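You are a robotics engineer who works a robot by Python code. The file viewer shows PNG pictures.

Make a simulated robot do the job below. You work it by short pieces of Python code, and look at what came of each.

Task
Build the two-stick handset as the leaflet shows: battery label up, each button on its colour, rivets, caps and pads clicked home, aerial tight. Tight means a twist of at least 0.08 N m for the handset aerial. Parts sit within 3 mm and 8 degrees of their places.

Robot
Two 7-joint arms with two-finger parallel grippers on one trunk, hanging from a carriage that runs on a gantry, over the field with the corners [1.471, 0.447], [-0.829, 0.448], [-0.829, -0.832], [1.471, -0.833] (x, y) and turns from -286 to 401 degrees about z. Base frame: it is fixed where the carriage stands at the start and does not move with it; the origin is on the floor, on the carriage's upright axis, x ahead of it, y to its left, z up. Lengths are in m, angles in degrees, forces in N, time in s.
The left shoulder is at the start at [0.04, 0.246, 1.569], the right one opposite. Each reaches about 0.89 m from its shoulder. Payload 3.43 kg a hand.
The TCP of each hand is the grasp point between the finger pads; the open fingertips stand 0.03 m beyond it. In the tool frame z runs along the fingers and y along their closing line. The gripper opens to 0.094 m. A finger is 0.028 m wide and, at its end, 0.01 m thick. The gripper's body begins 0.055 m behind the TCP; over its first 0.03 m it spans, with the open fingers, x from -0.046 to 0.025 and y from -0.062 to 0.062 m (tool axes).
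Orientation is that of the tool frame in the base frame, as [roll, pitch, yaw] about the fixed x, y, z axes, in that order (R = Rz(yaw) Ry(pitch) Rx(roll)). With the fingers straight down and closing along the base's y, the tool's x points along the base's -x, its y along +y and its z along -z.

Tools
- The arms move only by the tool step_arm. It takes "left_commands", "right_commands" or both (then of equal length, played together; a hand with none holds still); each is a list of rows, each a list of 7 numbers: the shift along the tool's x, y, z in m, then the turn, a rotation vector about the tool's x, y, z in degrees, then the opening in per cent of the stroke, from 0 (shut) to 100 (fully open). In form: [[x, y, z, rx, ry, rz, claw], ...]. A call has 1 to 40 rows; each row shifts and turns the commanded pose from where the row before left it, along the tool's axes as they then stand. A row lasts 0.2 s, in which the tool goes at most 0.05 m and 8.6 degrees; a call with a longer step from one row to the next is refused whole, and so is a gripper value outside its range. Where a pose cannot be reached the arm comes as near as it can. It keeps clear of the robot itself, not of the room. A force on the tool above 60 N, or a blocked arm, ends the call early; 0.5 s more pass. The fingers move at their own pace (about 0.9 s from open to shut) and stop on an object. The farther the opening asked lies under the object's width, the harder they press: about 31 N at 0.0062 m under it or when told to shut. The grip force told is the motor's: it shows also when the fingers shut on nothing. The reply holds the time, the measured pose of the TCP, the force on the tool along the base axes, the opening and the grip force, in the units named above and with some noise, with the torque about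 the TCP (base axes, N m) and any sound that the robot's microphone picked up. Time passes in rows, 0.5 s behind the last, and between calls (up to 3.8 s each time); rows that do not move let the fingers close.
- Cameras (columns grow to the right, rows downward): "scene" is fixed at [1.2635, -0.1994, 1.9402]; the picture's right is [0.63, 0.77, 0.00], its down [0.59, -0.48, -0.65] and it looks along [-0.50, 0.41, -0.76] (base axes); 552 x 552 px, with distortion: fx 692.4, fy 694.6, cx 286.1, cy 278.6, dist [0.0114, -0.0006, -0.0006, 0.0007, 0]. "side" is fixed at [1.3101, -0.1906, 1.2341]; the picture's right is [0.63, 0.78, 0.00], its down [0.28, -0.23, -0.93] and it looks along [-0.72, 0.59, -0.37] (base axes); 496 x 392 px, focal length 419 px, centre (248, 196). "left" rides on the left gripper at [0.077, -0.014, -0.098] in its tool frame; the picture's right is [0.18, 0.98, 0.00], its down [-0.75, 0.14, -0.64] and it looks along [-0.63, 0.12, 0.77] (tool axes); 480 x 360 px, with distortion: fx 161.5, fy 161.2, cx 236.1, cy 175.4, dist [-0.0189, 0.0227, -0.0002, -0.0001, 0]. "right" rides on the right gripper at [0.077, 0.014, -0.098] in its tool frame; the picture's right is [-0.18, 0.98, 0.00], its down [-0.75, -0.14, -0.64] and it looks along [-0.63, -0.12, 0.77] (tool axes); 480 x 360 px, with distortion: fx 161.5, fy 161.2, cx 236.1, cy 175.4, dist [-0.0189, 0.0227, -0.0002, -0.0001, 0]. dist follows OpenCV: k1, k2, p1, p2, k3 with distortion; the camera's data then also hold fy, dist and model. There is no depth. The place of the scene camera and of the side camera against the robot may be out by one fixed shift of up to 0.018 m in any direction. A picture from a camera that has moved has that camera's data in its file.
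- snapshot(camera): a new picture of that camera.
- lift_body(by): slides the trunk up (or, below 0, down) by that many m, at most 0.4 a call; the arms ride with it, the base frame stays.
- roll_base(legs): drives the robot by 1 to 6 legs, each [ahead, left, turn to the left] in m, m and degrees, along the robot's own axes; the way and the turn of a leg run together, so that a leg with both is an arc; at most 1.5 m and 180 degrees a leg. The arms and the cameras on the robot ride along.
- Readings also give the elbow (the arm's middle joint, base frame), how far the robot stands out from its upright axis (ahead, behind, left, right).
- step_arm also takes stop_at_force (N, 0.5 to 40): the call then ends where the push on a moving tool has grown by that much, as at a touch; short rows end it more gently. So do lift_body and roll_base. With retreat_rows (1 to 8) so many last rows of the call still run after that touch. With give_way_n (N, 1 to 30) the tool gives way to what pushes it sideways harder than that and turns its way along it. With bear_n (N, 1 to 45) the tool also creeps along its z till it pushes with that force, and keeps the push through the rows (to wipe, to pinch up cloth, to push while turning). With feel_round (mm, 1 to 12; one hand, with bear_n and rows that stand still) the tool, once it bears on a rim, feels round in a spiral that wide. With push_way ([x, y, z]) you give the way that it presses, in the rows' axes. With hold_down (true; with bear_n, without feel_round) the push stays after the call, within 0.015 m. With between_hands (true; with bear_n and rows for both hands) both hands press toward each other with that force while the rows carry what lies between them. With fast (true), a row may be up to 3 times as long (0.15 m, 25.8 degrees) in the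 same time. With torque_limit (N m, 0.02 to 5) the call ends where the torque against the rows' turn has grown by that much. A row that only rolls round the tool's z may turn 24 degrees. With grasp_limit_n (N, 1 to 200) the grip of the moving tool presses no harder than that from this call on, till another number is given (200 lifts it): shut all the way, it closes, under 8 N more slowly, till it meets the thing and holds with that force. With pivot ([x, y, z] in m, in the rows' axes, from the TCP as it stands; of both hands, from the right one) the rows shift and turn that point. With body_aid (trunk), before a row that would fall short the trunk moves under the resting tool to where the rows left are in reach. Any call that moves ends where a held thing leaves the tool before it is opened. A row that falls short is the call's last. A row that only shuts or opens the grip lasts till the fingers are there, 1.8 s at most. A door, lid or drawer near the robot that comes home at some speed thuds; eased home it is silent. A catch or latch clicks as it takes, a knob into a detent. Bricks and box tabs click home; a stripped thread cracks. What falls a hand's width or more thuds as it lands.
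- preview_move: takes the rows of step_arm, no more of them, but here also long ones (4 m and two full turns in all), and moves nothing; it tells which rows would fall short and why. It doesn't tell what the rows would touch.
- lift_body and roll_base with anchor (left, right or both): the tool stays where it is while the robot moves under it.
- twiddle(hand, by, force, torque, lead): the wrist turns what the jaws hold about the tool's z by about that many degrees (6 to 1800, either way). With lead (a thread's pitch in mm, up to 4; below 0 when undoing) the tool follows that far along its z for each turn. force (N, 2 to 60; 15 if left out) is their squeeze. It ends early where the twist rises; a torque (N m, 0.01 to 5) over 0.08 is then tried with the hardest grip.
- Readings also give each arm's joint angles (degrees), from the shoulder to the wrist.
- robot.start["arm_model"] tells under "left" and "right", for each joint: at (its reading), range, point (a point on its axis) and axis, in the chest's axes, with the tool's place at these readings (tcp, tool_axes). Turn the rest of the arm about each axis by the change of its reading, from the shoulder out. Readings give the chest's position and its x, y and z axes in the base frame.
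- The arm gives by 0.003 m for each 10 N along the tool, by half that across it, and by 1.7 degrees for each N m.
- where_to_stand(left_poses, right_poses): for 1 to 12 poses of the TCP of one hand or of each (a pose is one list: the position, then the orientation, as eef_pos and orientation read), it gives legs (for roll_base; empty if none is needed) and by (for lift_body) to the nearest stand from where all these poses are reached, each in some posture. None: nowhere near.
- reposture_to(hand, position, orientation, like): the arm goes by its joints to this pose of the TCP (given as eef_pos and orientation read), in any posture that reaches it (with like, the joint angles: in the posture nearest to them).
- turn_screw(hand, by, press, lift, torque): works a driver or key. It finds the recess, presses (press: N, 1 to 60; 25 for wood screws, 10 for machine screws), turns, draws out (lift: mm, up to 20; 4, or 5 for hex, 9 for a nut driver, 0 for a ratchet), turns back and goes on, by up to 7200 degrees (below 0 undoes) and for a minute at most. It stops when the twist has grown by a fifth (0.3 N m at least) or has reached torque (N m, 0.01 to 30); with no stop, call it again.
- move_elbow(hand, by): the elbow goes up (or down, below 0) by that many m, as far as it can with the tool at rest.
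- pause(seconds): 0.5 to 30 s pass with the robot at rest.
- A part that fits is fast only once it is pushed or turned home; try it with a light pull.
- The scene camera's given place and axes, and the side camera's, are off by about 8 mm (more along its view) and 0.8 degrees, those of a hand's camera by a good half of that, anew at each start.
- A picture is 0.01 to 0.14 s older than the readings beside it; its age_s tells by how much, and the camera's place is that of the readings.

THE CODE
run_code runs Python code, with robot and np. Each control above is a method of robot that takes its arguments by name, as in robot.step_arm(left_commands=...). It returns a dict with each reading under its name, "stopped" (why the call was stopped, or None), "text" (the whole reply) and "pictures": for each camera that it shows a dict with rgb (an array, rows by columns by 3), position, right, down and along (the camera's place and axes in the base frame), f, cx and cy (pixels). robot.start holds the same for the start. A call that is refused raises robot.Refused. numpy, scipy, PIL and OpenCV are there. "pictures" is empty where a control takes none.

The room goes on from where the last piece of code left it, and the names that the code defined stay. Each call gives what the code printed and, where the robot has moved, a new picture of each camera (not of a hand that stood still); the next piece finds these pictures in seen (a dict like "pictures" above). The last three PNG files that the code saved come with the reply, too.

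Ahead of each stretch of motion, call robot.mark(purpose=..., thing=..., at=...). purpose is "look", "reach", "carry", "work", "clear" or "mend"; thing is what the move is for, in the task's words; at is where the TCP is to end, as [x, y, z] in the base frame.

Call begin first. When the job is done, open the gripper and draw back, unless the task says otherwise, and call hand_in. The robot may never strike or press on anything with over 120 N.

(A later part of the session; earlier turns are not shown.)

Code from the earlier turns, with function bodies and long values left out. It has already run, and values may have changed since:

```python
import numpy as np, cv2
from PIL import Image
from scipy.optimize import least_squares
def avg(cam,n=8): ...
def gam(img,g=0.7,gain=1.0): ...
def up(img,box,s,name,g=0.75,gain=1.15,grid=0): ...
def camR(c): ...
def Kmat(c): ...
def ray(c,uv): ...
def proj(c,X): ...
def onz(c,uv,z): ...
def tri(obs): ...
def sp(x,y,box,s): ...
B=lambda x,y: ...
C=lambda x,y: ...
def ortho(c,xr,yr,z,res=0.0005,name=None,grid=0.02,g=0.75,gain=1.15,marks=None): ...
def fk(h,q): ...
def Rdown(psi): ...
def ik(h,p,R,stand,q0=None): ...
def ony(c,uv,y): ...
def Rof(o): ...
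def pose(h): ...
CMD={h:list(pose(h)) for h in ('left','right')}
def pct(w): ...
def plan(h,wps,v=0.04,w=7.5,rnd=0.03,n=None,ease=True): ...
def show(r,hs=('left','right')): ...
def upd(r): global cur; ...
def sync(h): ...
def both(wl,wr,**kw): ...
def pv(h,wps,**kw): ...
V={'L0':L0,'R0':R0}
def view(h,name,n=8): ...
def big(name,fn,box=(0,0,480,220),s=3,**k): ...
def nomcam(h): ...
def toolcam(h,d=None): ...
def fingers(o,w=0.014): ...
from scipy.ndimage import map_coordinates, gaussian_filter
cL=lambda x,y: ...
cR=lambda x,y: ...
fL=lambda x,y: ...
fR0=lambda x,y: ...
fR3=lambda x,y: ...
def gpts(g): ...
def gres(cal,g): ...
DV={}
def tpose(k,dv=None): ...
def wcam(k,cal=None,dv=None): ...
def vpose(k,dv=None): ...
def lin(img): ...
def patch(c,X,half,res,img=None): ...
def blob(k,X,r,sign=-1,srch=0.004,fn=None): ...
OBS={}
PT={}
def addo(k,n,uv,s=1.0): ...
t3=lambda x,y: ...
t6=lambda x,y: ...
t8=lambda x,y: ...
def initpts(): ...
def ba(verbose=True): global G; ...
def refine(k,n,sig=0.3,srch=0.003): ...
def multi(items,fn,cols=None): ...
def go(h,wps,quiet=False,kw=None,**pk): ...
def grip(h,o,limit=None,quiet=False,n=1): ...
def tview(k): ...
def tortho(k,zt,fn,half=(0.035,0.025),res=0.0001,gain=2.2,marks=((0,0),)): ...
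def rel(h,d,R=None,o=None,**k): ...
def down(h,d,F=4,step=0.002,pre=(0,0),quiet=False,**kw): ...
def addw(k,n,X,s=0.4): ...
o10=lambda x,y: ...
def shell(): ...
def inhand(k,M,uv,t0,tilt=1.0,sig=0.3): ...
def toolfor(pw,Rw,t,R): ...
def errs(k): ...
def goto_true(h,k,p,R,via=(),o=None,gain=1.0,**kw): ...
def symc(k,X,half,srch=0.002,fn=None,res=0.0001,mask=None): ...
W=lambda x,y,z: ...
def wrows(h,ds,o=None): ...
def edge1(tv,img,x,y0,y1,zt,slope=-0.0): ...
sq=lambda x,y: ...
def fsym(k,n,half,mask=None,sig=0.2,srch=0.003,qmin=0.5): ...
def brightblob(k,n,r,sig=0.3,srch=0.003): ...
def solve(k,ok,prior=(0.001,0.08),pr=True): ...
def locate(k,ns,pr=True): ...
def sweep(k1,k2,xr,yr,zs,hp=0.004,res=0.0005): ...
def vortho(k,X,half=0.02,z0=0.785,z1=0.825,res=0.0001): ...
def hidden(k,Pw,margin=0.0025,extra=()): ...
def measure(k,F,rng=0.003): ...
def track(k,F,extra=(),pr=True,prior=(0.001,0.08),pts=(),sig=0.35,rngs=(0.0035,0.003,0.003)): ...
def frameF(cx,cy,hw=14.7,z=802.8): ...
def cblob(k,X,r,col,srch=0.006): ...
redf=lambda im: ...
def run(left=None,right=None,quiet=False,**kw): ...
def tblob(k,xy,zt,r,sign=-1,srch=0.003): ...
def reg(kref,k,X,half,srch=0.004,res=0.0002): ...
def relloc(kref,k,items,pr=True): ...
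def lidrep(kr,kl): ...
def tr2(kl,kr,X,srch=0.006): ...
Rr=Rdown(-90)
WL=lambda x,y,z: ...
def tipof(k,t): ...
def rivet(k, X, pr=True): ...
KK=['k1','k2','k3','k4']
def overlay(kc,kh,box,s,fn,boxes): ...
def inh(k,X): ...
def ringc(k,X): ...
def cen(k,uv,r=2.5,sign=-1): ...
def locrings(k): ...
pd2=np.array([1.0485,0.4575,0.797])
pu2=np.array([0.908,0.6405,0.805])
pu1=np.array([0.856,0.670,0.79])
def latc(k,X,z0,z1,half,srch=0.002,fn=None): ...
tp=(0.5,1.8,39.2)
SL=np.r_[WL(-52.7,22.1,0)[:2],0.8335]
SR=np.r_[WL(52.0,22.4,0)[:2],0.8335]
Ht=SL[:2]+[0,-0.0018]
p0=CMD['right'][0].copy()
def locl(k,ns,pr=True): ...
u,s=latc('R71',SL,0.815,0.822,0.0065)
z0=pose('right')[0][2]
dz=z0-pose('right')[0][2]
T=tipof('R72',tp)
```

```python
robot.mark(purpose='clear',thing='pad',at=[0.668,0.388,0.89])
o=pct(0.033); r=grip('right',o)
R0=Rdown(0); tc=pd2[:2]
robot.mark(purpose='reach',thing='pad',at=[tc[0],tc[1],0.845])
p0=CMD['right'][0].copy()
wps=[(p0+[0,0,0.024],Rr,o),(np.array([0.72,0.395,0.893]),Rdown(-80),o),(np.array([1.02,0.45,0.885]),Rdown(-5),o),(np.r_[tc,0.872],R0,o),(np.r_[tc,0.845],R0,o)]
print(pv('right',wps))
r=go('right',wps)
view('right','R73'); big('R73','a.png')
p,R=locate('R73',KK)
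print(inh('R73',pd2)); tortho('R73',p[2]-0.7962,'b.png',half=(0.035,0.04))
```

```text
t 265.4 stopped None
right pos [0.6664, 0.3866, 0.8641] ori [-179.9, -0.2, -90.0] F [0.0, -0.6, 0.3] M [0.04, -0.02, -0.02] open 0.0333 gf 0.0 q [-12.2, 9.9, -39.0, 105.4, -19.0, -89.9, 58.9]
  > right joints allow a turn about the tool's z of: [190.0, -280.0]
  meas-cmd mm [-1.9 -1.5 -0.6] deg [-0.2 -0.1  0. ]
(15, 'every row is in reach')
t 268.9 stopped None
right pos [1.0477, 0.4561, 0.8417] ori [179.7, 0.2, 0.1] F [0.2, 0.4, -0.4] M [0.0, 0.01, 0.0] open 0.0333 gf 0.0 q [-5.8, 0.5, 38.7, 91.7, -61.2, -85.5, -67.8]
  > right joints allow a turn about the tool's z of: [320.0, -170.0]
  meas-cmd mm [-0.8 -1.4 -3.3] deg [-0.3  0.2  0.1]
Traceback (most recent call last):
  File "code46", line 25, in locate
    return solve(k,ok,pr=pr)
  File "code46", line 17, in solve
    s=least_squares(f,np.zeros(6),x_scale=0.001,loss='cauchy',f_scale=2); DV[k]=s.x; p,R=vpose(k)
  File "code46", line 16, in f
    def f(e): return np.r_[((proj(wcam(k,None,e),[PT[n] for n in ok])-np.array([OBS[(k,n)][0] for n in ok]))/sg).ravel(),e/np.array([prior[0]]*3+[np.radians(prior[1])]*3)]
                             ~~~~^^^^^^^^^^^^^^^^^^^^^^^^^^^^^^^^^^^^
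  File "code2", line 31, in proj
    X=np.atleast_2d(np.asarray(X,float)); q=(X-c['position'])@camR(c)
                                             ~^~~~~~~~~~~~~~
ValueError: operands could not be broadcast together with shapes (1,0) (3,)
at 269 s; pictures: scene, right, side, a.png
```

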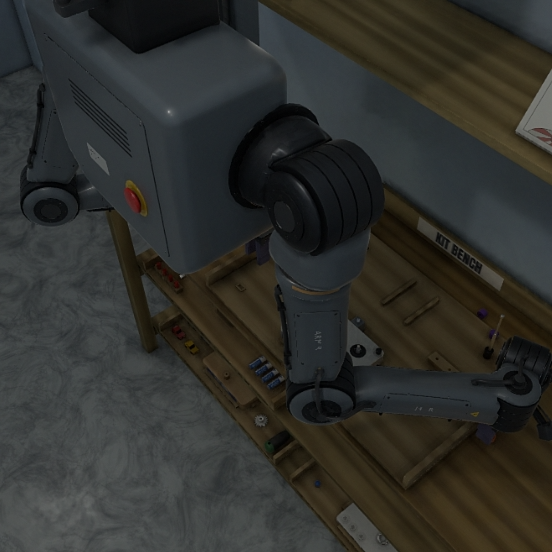

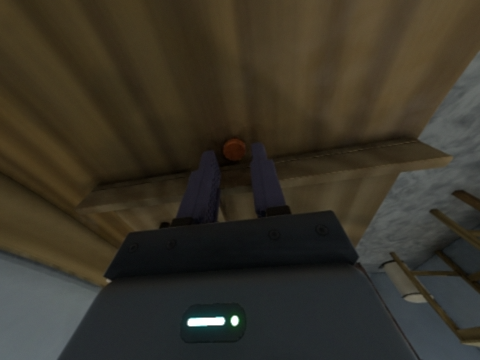

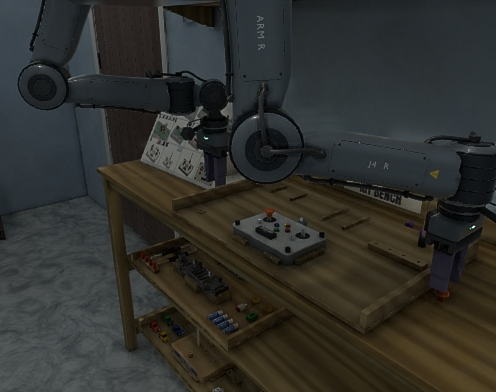

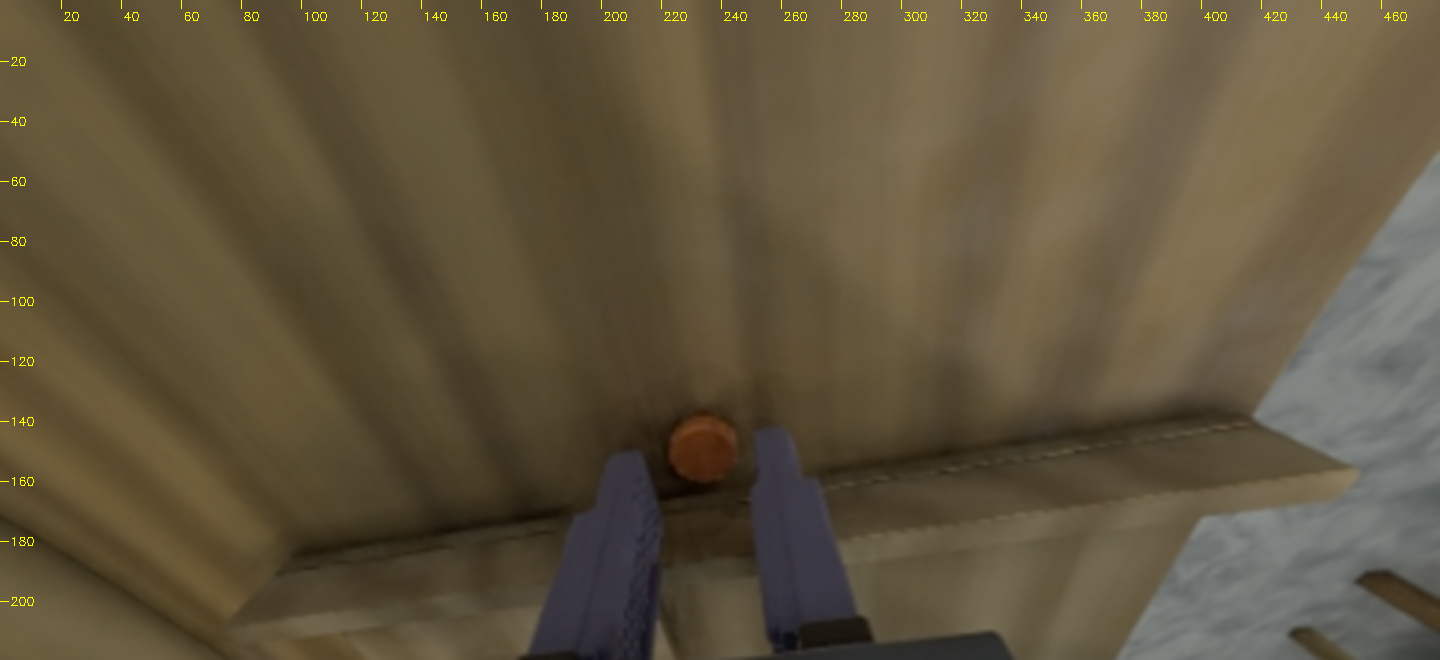

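```python
def omask(k,zt,fn=lambda im:(im[...,0]-im[...,1])/(im[...,0]+im[...,1]+8)):
    c=tview(k); im=ortho(c,(-0.02,0.02),(-0.022,0.022),-zt,0.0001); g=fn(im); bg=np.median(np.r_[g[:30].ravel(),g[-30:].ravel()]); fg=np.median(g[190:250,170:230])
    m=(g>(bg+fg)/2); from scipy.ndimage import label; L,_=label(m); m=L==L[220,200]; yy,xx=np.nonzero(m)
    return np.round([xx.mean()*0.1-20,22-yy.mean()*0.1,(xx.max()-xx.min())*0.1,22-yy.min()*0.1,22-yy.max()*0.1,np.sqrt(m.sum()*0.01/np.pi)*2],2)
print(omask('R68',0.04187)); 
for zt in (0.043,0.0455,0.048): print(zt,omask('R73',zt))
print(vpose('R73')[0]); tortho('R73',0.0455,'b.png',half=(0.035,0.045))
overlay('D20','R73',(410,240,480,310),1,'c.png',[]) if False else None
cD=avg('side',16); cD['hand']='side'; V['D21']=cD
overlay('D21','R73',(410,250,480,310),14,'c.png',[((-14,14,16.65,26.65,30,29),(255,0,0)),((-14,14,-16.65,-26.65,30,29),(255,0,0))])
```

```text
[  0.64   1.43  28.8   15.6  -14.1   26.88]
0.043 [  1.53  -2.43  24.    12.   -16.6   25.88]
0.0455 [  1.88  -0.98  24.4   13.7  -15.4   26.33]
0.048 [  2.22   0.47  24.8   15.4  -14.2   26.81]
[1.04785407 0.45615601 0.84111725]
at 269 s; pictures: b.png, c.png
```

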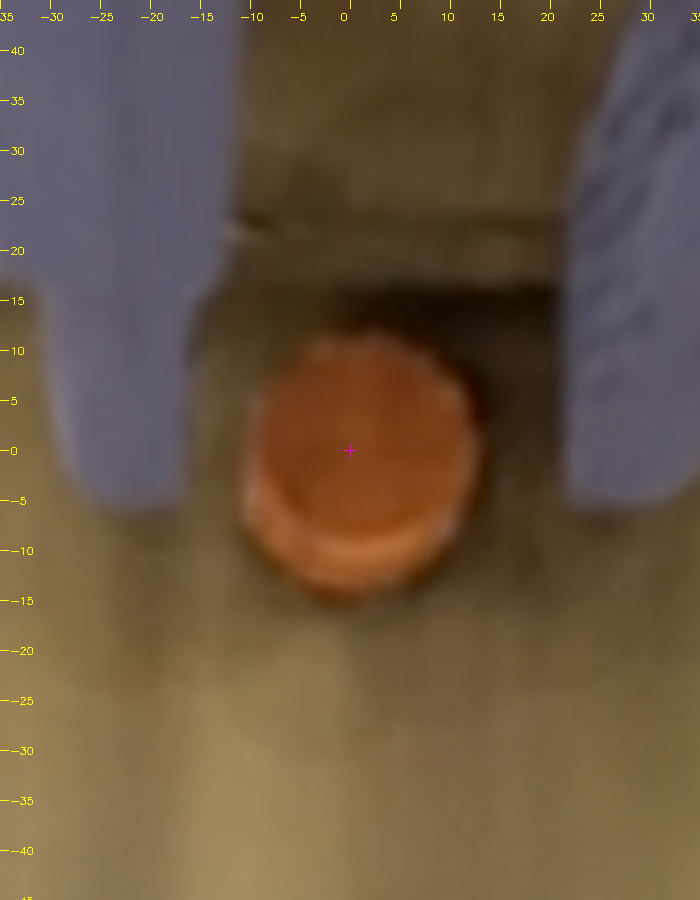

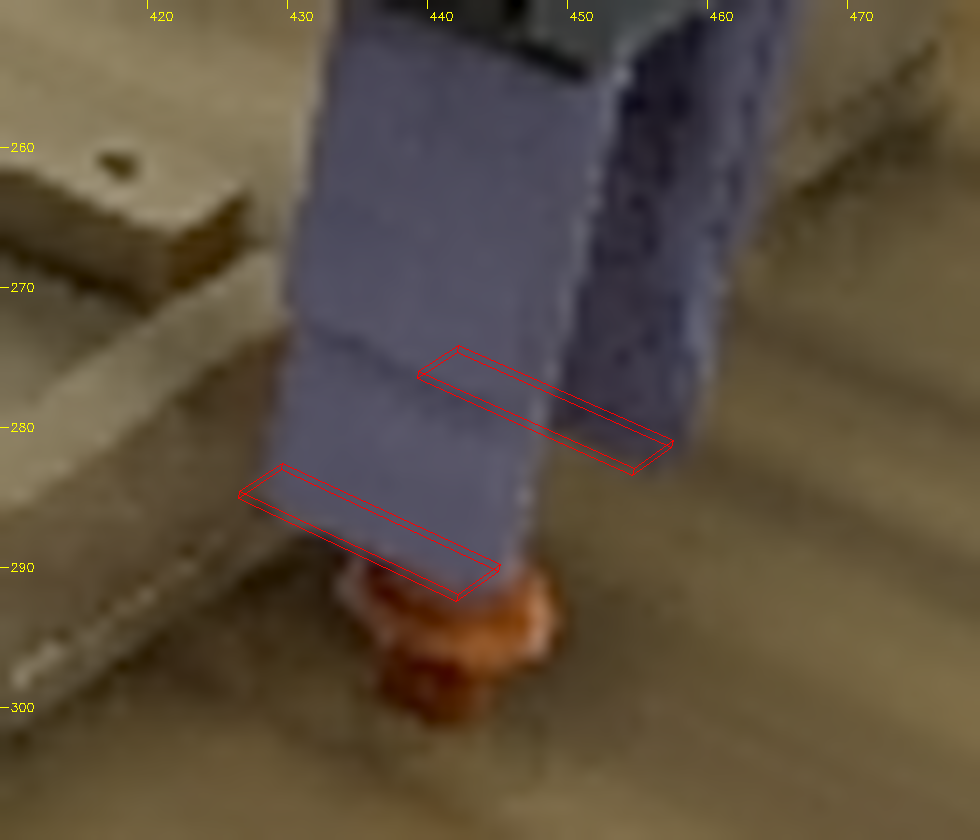

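```python
robot.mark(purpose='reach',thing='pad',at=[1.048,0.4575,0.818])
r=rel('right',(0.0003,0.0013,-0.0232),v=0.008)
view('right','R74')
tortho('R74',0.0222,'a.png',half=(0.025,0.025),res=0.00008)
print(vpose('R74')[0]); 
cD=avg('side',16); cD['hand']='side'; V['D22']=cD
overlay('D22','R74',(410,250,480,310),14,'c.png',[((-14,14,16.65,26.65,30,29),(255,0,0)),((-14,14,-16.65,-26.65,30,29),(255,0,0))])
```

```text
t 270.1 stopped None
right pos [1.0488, 0.4579, 0.8199] ori [179.7, 0.1, 0.0] F [0.0, -0.6, -0.3] M [0.03, -0.06, -0.03] open 0.0333 gf 0.1 q [-7.9, 5.4, 32.4, 87.6, -56.0, -79.5, -66.5]
  > right joints allow a turn about the tool's z of: [260.0, -170.0]
  meas-cmd mm [-0.  -0.9 -1.9] deg [-0.3  0.1  0. ]
[1.04919689 0.45723518 0.8198986 ]
at 270 s; pictures: scene, right, side, a.png, c.png
```

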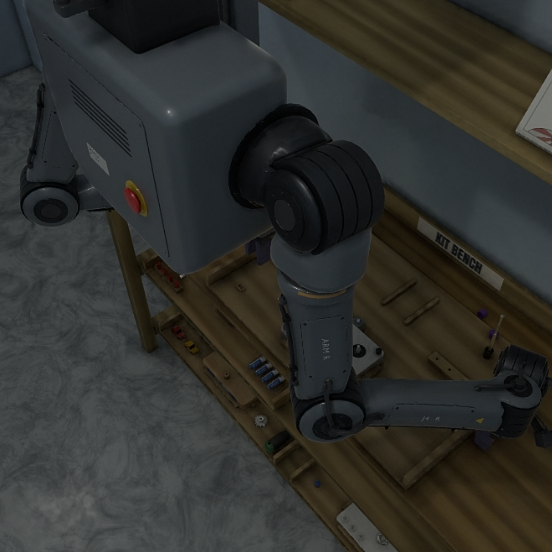

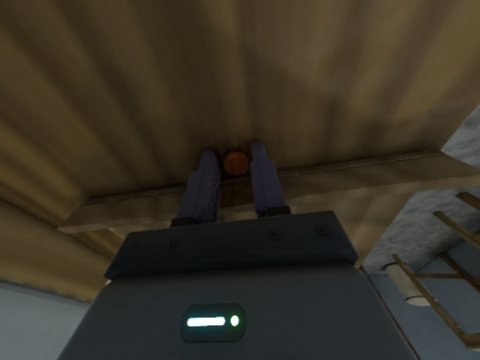

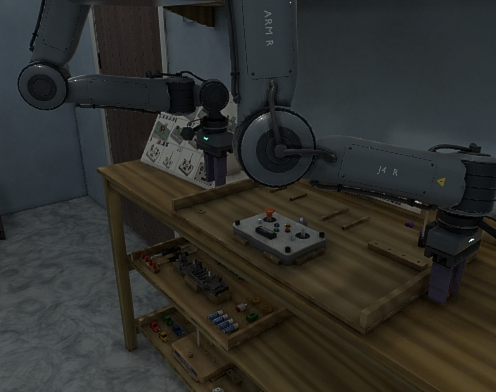

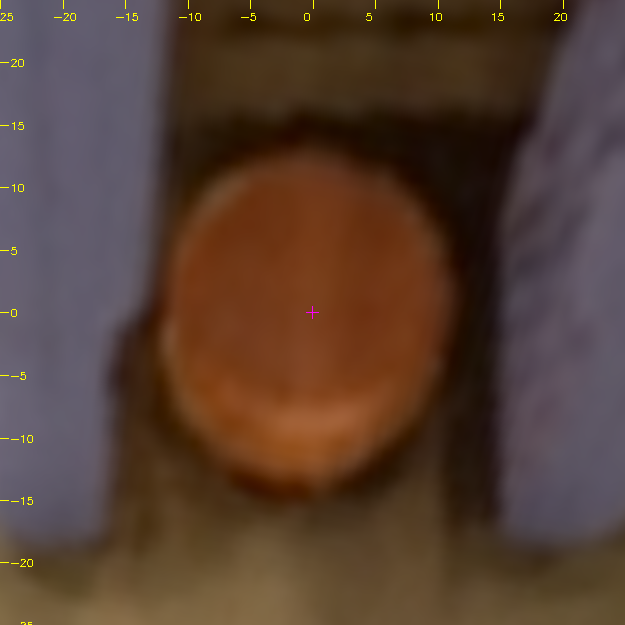

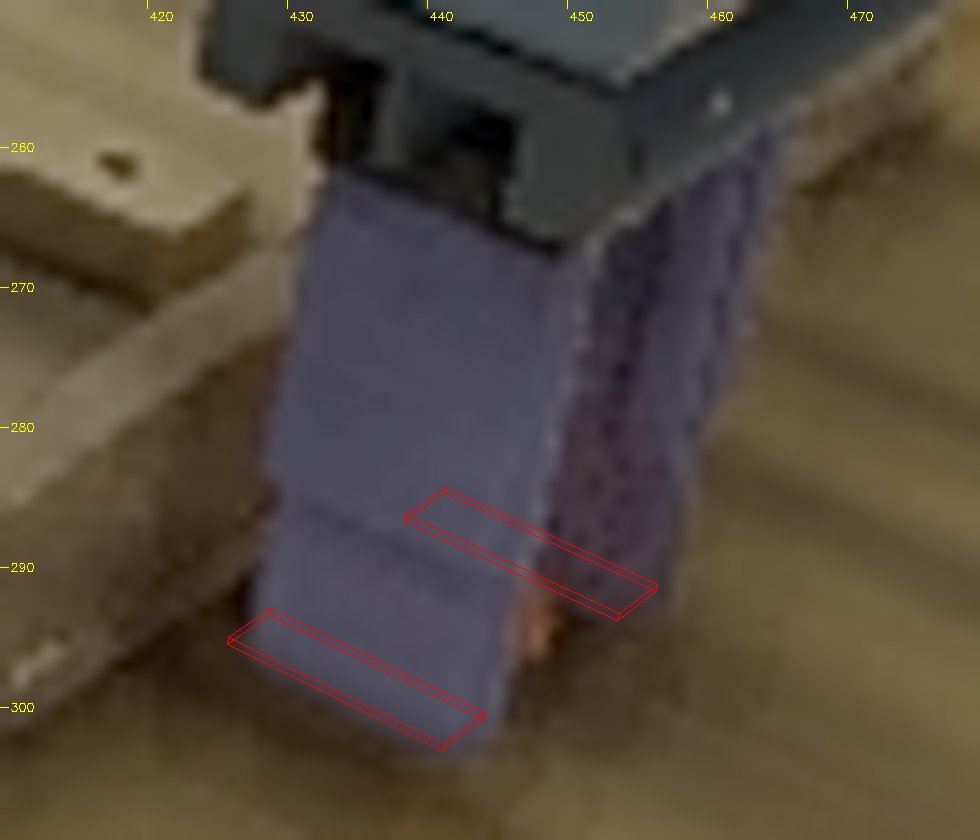

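```python
r=grip('right',0); assert 0.02<r['right_opening']<0.023
view('right','R75'); tortho('R75',0.0222,'a.png',half=(0.025,0.025),res=0.00008)
tp=(0.5,1.0,39.3)
Ht=SR[:2]+[0,-0.001]; p0=CMD['right'][0].copy()
robot.mark(purpose='carry',thing='pad',at=[Ht[0],Ht[1],0.865])
r=go('right',[(p0+[0,0,0.055],R0,0),(np.array([1.0,0.447,0.892]),Rdown(-15),0),(np.r_[Ht+[0.02,0.005],0.894],Rr,0),(np.r_[Ht,0.889],Rr,0),(np.r_[Ht,0.880],Rr,0)])
view('right','R76'); big('R76','b.png')
cD=avg('side',16); cD['hand']='side'; V['D23']=cD
up(cD['rgb'],(280,205,330,245),20,'c.png',grid=10,gain=2.2)
```

```text
t 271.1 stopped None
right pos [1.0484, 0.4578, 0.8183] ori [179.7, 0.2, 0.0] F [-0.3, -0.3, 0.1] M [-0.03, 0.02, 0.02] open 0.0218 gf 30.9 q [-7.8, 5.4, 32.3, 87.6, -55.9, -79.5, -66.5]
  > right joints allow a turn about the tool's z of: [260.0, -170.0]
  meas-cmd mm [-0.4 -1.  -3.5] deg [-0.3  0.2  0. ]
t 275.1 stopped None
right pos [0.7731, 0.3875, 0.8781] ori [179.6, -0.2, -89.7] F [0.3, -0.2, 0.1] M [-0.03, -0.02, -0.05] open 0.0218 gf 30.6 q [-24.3, 11.7, -25.3, 116.1, 6.7, -89.3, 20.6]
  > right joints allow a turn about the tool's z of: [200.0, -250.0]
  meas-cmd mm [ 0.4 -1.5 -1.9] deg [-0.2  0.4  0.3]
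at 275 s; pictures: scene, right, side, a.png, b.png, c.png
```

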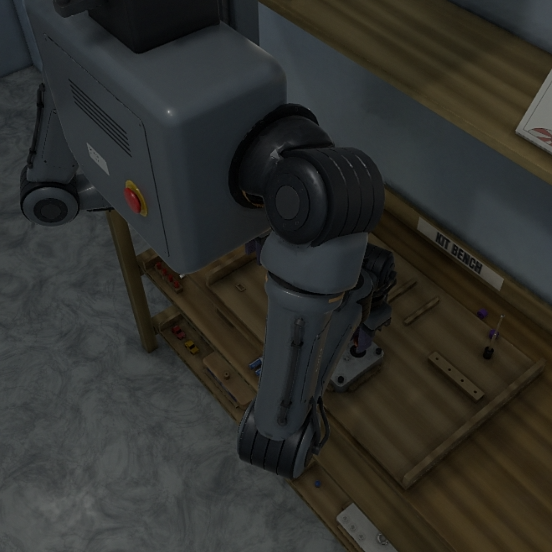

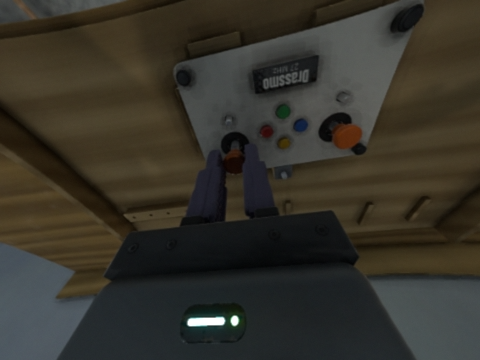

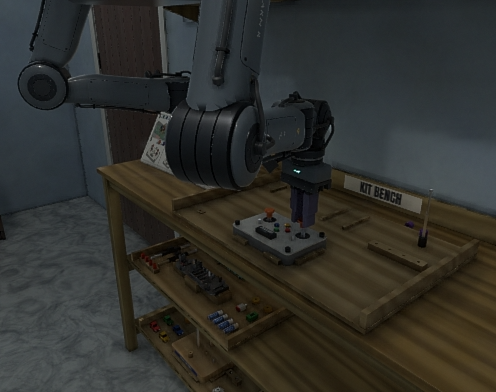

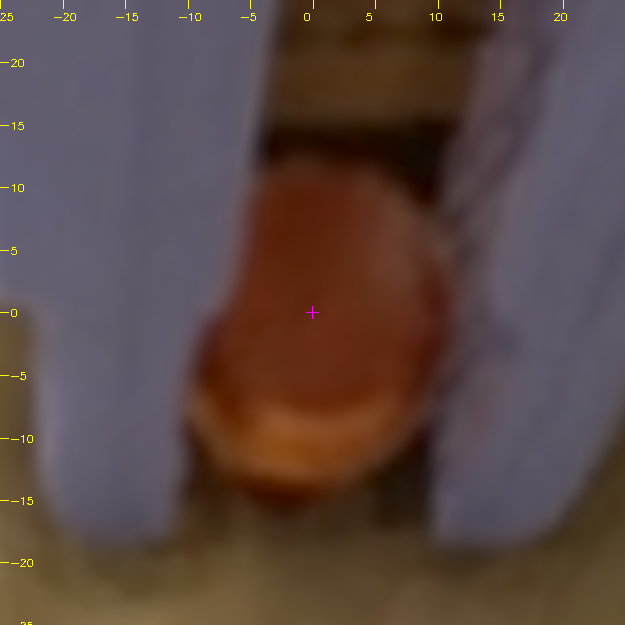

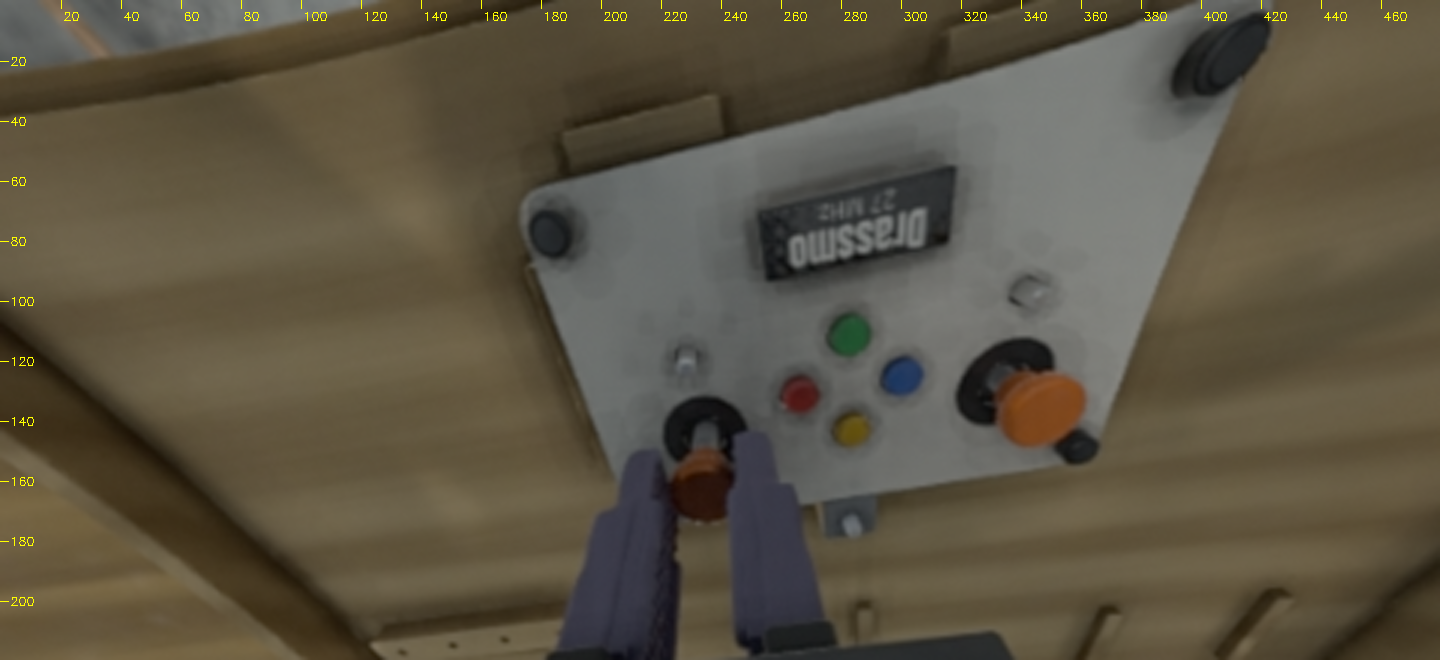

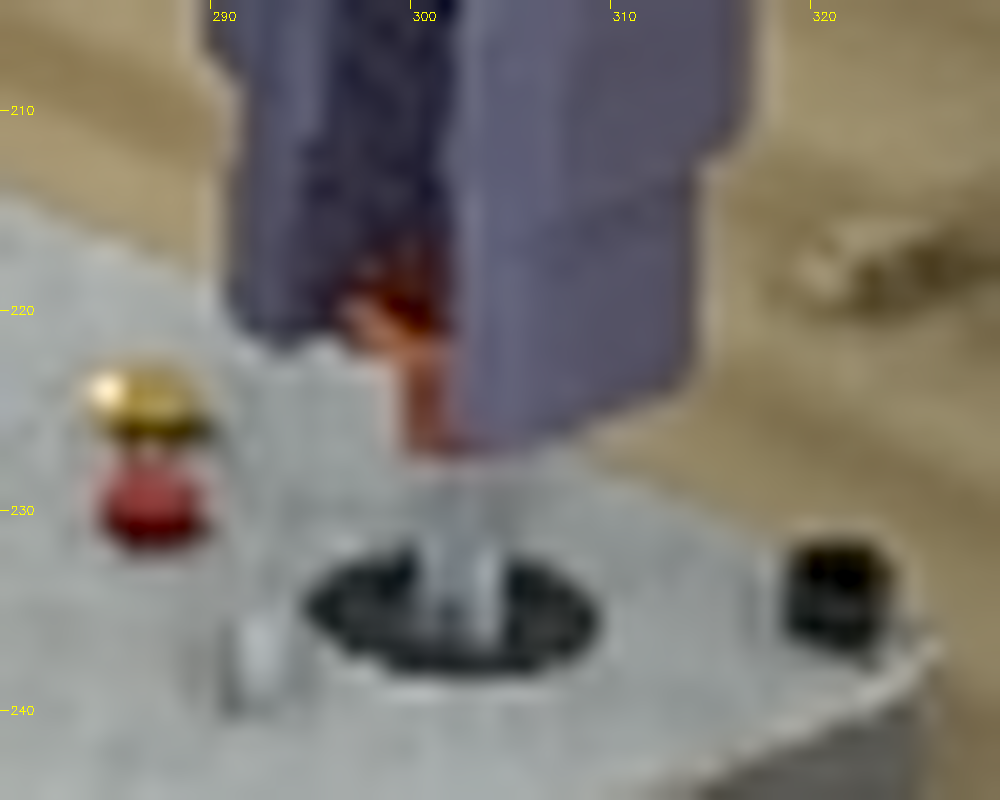

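```python
tp=(0.4,0.9,39.3)
def arcfit(k,X,r0,a0,a1,sign=1,w=0.003,fixr=None):
    c=wcam(k); g=lin(c['rgb']).mean(2).astype(np.float32)**0.5; P=[]
    for a in np.radians(np.linspace(a0,a1,25)):
        rr=np.arange(r0-w,r0+w,0.00005); Q=X+np.outer(rr,[np.cos(a),np.sin(a),0]); uv=proj(c,Q).astype(np.float32)
        v=cv2.remap(g,uv[:,0][None],uv[:,1][None],cv2.INTER_CUBIC)[0]; d=sign*np.gradient(gaussian_filter(v,5)); P.append(Q[d.argmax(),:2])
    P=np.array(P); f=lambda x:(np.linalg.norm(P-x[:2],axis=1)-(x[2] if fixr is None else fixr))*1000
    s=least_squares(f,np.r_[X[:2],r0],loss='soft_l1',f_scale=0.2,x_scale=0.001); return s.x,np.std(s.fun)
print('ring radius',arcfit('R65',PT['gR'],0.0155,0,350)[0]*1000,PT['gR']*1000)
RR=arcfit('R65',PT['gR'],0.0155,0,350)[0][2]
print('R71 left ring',(arcfit('R71',PT['gL'],0.0155,195,370,fixr=RR)[0][:2]-PT['gL'][:2])*1000)
p,R=locl('R76',['vFL','vFR'])
x,sd=arcfit('R76',PT['gR'],0.0155,195,370,fixr=RR); off=x[:2]-PT['gR'][:2]; print('ring off',off*1000,sd)
T=tipof('R76',tp); e=T-SR-np.r_[off,0]; print('stem-stick',np.round(e*1000,2))
u,s=latc('R76',SR,0.815,0.822,0.0065); print('stick lateral',u,s*1000)
multi([('R76',(0.75,0.80),(0.365,0.42),z,0.0001,dict(marks=[PT['gR'] if z<0.82 else T],gain=3)) for z in (0.8172,float(T[2]))],'a.png')
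```

```text
ring radius [772.83135079 389.74678151  15.7850644 ] [772.95253633 389.82089791 817.2       ]
R71 left ring [ 0.25637398 -0.51948998]
weak vFL 0.46
R76 {'vFR': [-0.07, -0.03]} dv [ 0.66 -0.74  0.12] [-0.01 -0.    0.  ]
  true [772.53 387.1  878.57] tip [772.3  386.99 848.57] psi -89.79 true-cmd [-0.12 -1.92 -1.43]
ring off [ 0.06054983 -0.62373463] 0.19889435654078153
stem-stick [-0.09 -1.54  5.77]
stick lateral [ 0.98108439 -0.19358052] 0.7
at 275 s; pictures: a.png
```

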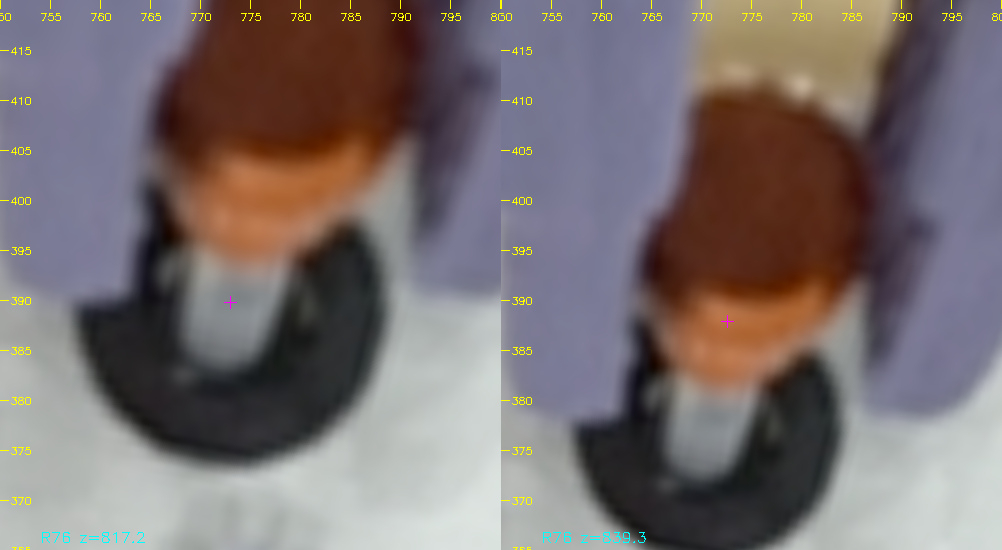

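```python
robot.mark(purpose='work',thing='pad',at=[0.7735,0.389,0.864])
z0=pose('right')[0][2]
r=run(right=wrows('right',[(0.0004,0.0013,-0.001),(0,0,-0.002)]+[(0,0,-0.0025)]*7),stop_at_force=9)
dz=z0-pose('right')[0][2]; print('sank',dz)
view('right','R77'); p,R=locl('R77',['vFR','vBL'])
T=tipof('R77',tp); print('stem-stick',np.round((T-SR)*1000,2))
multi([('R77',(0.75,0.80),(0.365,0.42),z,0.0001,dict(marks=[PT['gR'] if z<0.82 else T],gain=3)) for z in (0.8172,)],'a.png')
```

```text
t 277.5 stopped stopped in row 9 (right hand): the force on the tool changed by as much as was asked; the commanded pose now lies on the row's line, as far along as the tool got
right pos [0.7725, 0.39, 0.866] ori [179.6, -0.2, -89.7] F [0.2, -0.7, 1.4] M [0.01, 0.0, -0.02] open 0.0218 gf 30.9 q [-24.2, 11.2, -25.0, 113.8, 6.5, -87.3, 20.2]
  > right joints allow a turn about the tool's z of: [210.0, -260.0]
  > heard: snap
  > stopped in row 9 (right hand): the force on the tool changed by as much as was asked; the commanded pose now lies on the row's line, as far along as the tool got
  meas-cmd mm [0. 0. 0.] deg [-0.2  0.4  0.3]
sank 0.0121
R77 {'vFR': [0.0, -0.12], 'vBL': [-0.14, 0.01]} dv [ 1.18 -1.58 -1.12] [-0.01 -0.01 -0.02]
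  true [773.08 388.08 864.7 ] tip [772.84 387.97 834.7 ] psi -89.75 true-cmd [ 0.58 -1.92 -1.3 ]
stem-stick [ 0.5  -1.18 -8.11]
at 278 s; pictures: scene, right, side, a.png
```

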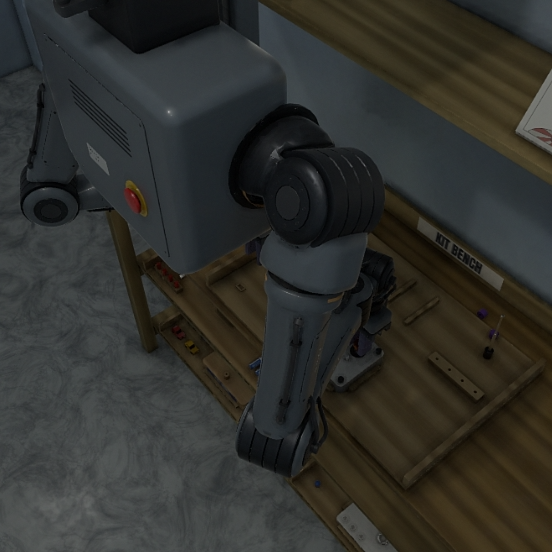

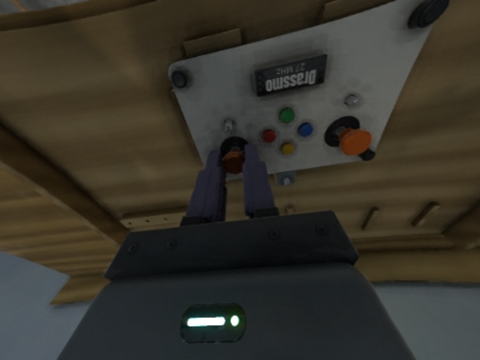

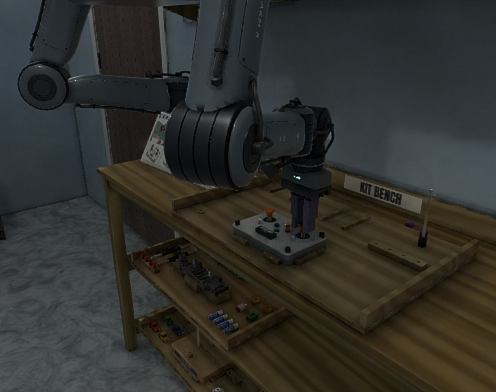

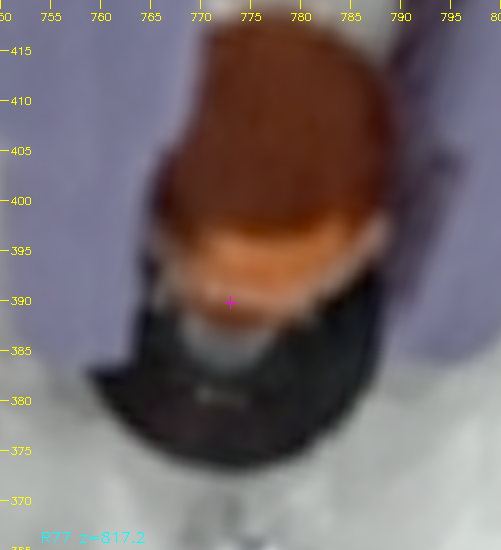

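```python
vis=[]
for k in V:
    if k[0] in 'RL' and k in DV:
        c=wcam(k)
        for nm,X in (('pu1',pu1),('pu2',pu2)):
            q=(X-c['position'])@camR(c); 
            if q[2]>0.02:
                uv=proj(c,X)[0]
                if 5<uv[0]<475 and 5<uv[1]<(205 if 105<uv[0]<355 else 350): vis.append((nm,round(float(np.linalg.norm(q)),3),k))
v1=sorted(v for v in vis if v[0]=='pu1')[:10]; v2=sorted(v for v in vis if v[0]=='pu2')[:10]; print(v1,v2)
a=[vortho(k,pu1,z0=0.768,z1=0.808) for _,_,k in v1[:4]]+[vortho('D12',pu1,z0=0.768,z1=0.808)]
b=[vortho(k,pu2,z0=0.78,z1=0.82) for _,_,k in v2[:4]]+[vortho('S13',pu2,z0=0.78,z1=0.82)]
Image.fromarray(np.vstack([np.hstack(a),np.hstack(b)])).save('a.png')
```

```text
[('pu1', 0.19, 'R20'), ('pu1', 0.212, 'R19'), ('pu1', 0.557, 'L40'), ('pu1', 0.557, 'L41'), ('pu1', 0.557, 'L42'), ('pu1', 0.557, 'L43'), ('pu1', 0.557, 'L44'), ('pu1', 0.557, 'L45'), ('pu1', 0.557, 'L46'), ('pu1', 0.557, 'L47')] [('pu2', 0.171, 'R20'), ('pu2', 0.191, 'R19'), ('pu2', 0.376, 'L14'), ('pu2', 0.38, 'L13'), ('pu2', 0.398, 'L17'), ('pu2', 0.398, 'L17b'), ('pu2', 0.416, 'L35'), ('pu2', 0.417, 'L33'), ('pu2', 0.417, 'L34'), ('pu2', 0.419, 'L32')]
at 278 s; pictures: a.png
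```

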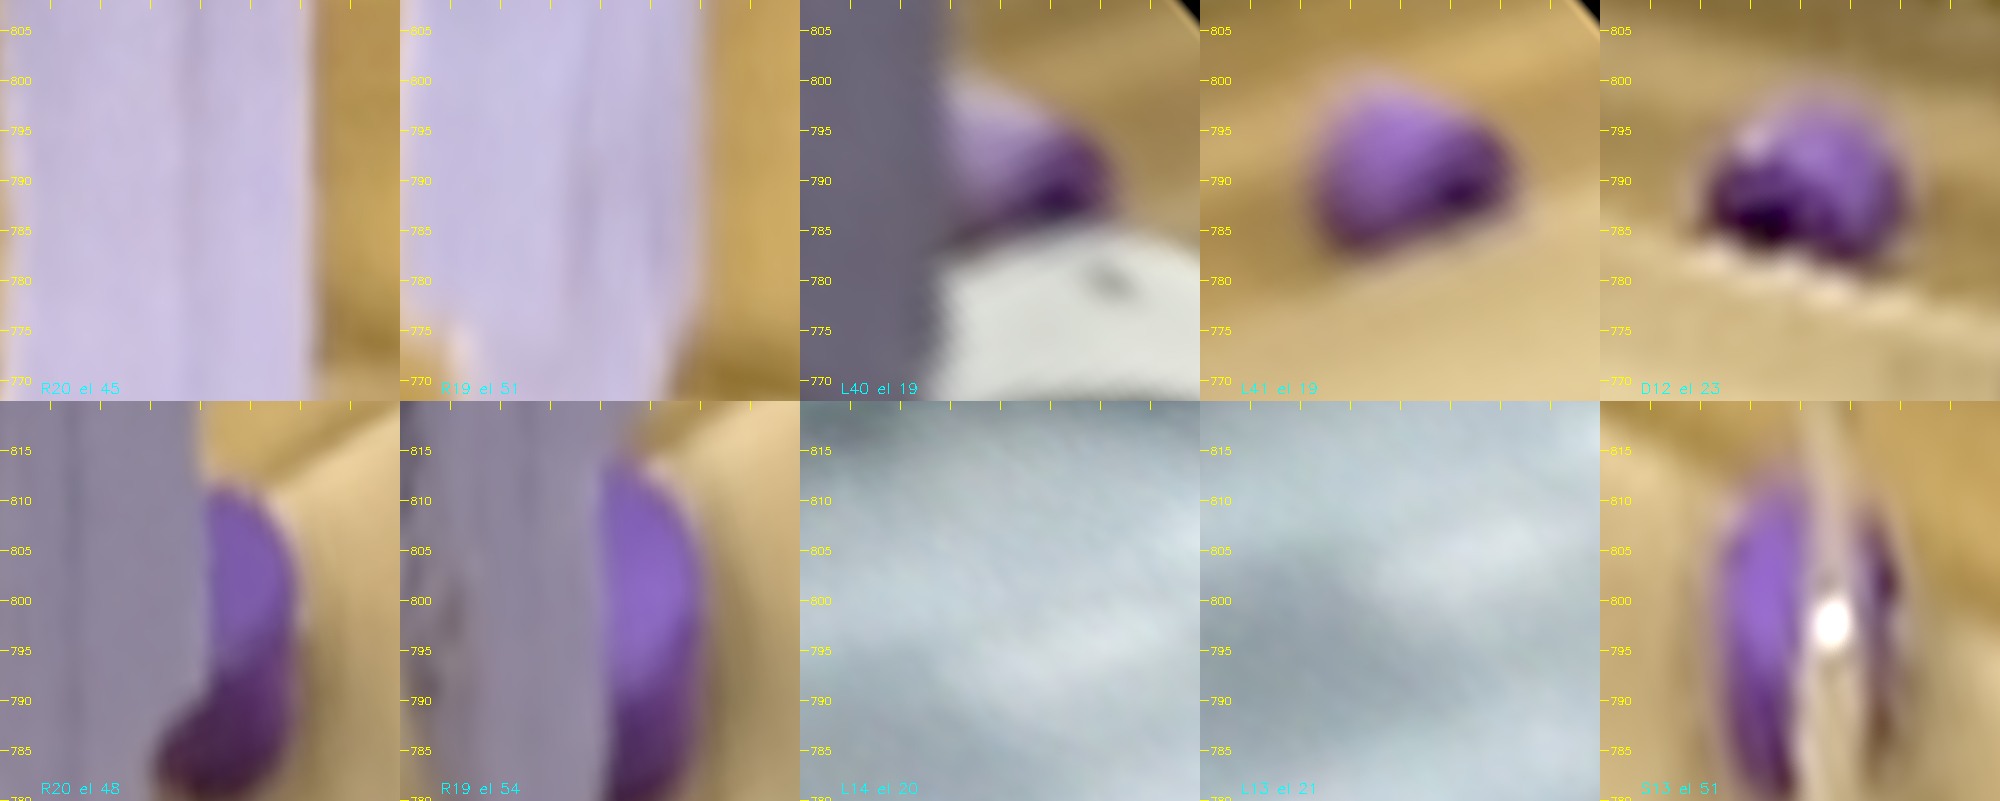

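```python
robot.mark(purpose='clear',thing='pad',at=[0.773,0.39,0.89])
o=pct(0.033); r=grip('right',o)
pu2=np.array([0.908,0.6405,0.804]); tc=pu2[:2]; o2=pct(0.028)
robot.mark(purpose='reach',thing='cap',at=[tc[0],tc[1],0.85])
p0=CMD['right'][0].copy()
wps=[(p0+[0,0,0.024],Rr,o),(np.array([0.79,0.45,0.892]),Rr,o),(np.array([0.865,0.615,0.888]),Rr,o2),(np.r_[tc,0.882],Rr,o2),(np.r_[tc,0.85],Rr,o2)]
r=go('right',wps,rnd=0.02)
view('right','R78'); big('R78','a.png')
p,R=locate('R78',KK)
print(inh('R78',pu2)); 
multi([('R78',(0.835,0.94),(0.61,0.70),z,0.00015,dict(marks=[p+(p[2]-z)*R[:,2]])) for z in (0.804,0.7875)],'b.png')
cD=avg('side',8); cD['hand']='side'; V['D24']=cD
up(cD['rgb'],(360,130,480,260),7,'c.png',grid=10,gain=1.8)
```

```text
t 278.2 stopped None
right pos [0.7726, 0.39, 0.8659] ori [179.6, -0.2, -89.7] F [0.6, -0.6, 0.1] M [0.02, -0.03, 0.01] open 0.0335 gf 0.1 q [-24.2, 11.2, -25.0, 113.8, 6.5, -87.3, 20.2]
  > right joints allow a turn about the tool's z of: [210.0, -260.0]
  meas-cmd mm [ 0.1  0.  -0.1] deg [-0.2  0.4  0.3]
t 280.9 stopped None
right pos [0.9072, 0.6407, 0.8466] ori [179.7, -0.2, -90.1] F [-0.3, -0.1, 0.8] M [0.0, -0.01, 0.02] open 0.0286 gf 0.0 q [13.0, 0.7, 3.9, 72.3, -1.1, -85.4, -3.0]
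  > right joints allow a turn about the tool's z of: [180.0, -320.0]
  meas-cmd mm [-0.8  0.2 -3.4] deg [-0.2  0.3 -0.1]
Traceback (most recent call last):
  File "code46", line 25, in locate
    return solve(k,ok,pr=pr)
  File "code46", line 17, in solve
    s=least_squares(f,np.zeros(6),x_scale=0.001,loss='cauchy',f_scale=2); DV[k]=s.x; p,R=vpose(k)
  File "code46", line 16, in f
    def f(e): return np.r_[((proj(wcam(k,None,e),[PT[n] for n in ok])-np.array([OBS[(k,n)][0] for n in ok]))/sg).ravel(),e/np.array([prior[0]]*3+[np.radians(prior[1])]*3)]
                             ~~~~^^^^^^^^^^^^^^^^^^^^^^^^^^^^^^^^^^^^
  File "code2", line 31, in proj
    X=np.atleast_2d(np.asarray(X,float)); q=(X-c['position'])@camR(c)
                                             ~^~~~~~~~~~~~~~
ValueError: operands could not be broadcast together with shapes (1,0) (3,)
at 281 s; pictures: scene, right, side, a.png
```

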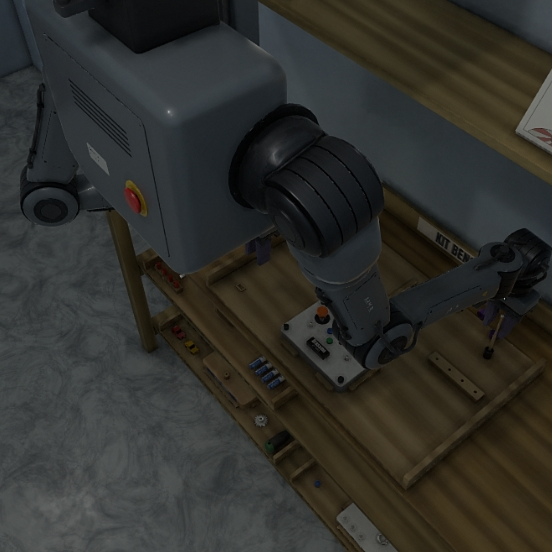

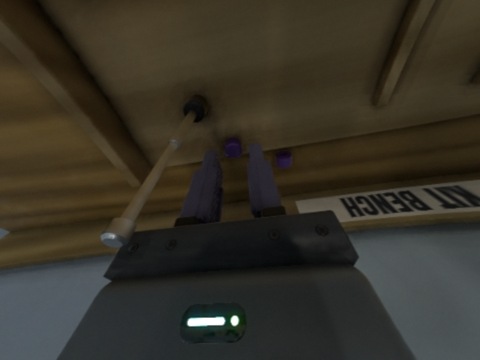

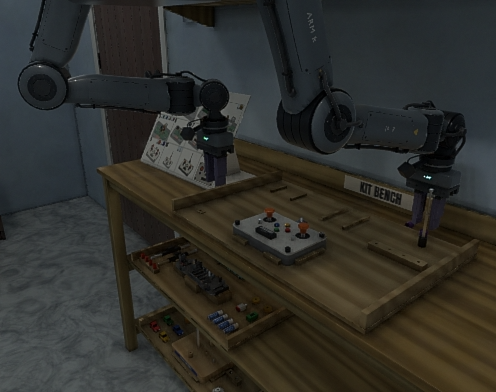

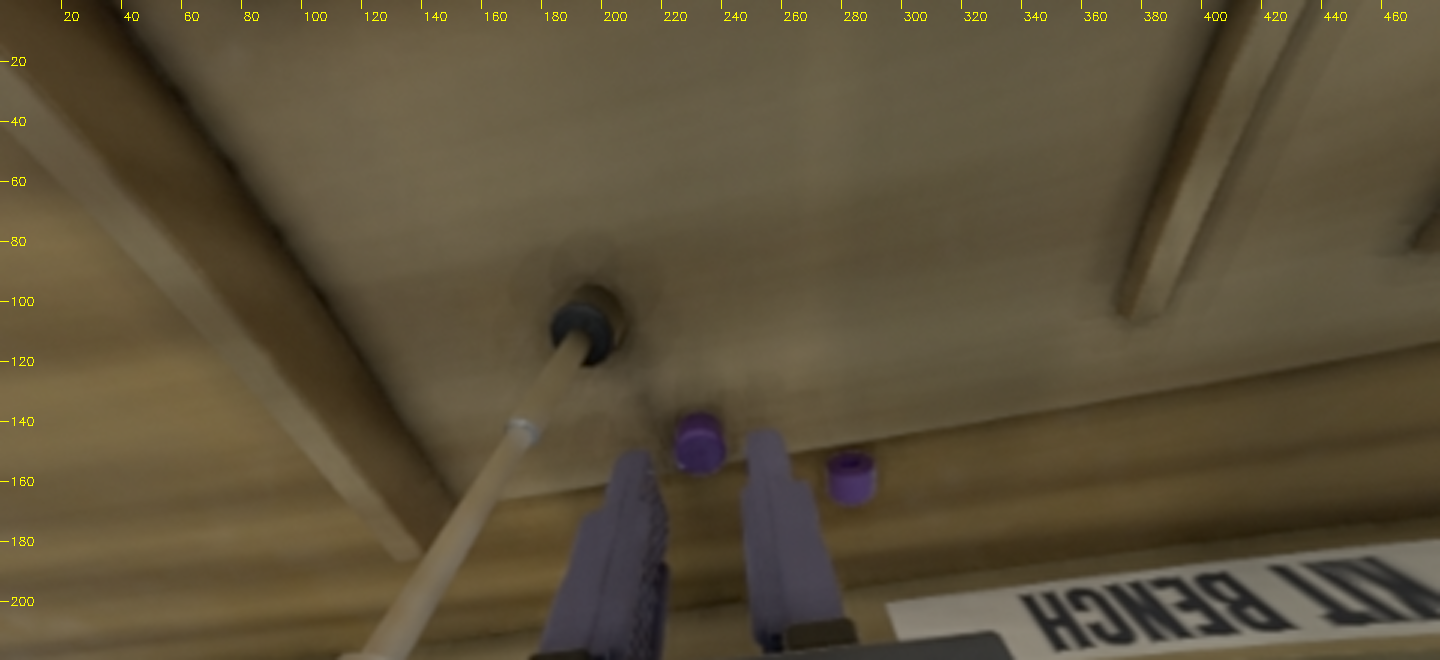

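```python
DV['R78']=np.zeros(6); p,R=vpose('R78'); print(p)
multi([('R78',(0.835,0.95),(0.575,0.70),z,0.00016,dict(marks=[p+(p[2]-z)*R[:,2]],gain=3)) for z in (0.804,0.7905)],'b.png')
multi([('R78',(0.838,0.876),(0.645,0.69),z,0.00008,dict(gain=3)) for z in (0.7875,0.796)]+[('R78',(0.888,0.928),(0.615,0.66),0.804,0.00008,dict(gain=3,marks=[p+(p[2]-0.804)*R[:,2]]))],'a.png')
cD=avg('side',8); cD['hand']='side'; V['D24']=cD
up(cD['rgb'],(360,130,480,260),7,'c.png',grid=10,gain=1.8)
print('aerial tip',onz(wcam('R78'),(113,238),0.920))
```

```text
[0.90732843 0.64008531 0.8471601 ]
aerial tip [0.93264335 0.59272656 0.92      ]
at 281 s; pictures: b.png, a.png, c.png
```

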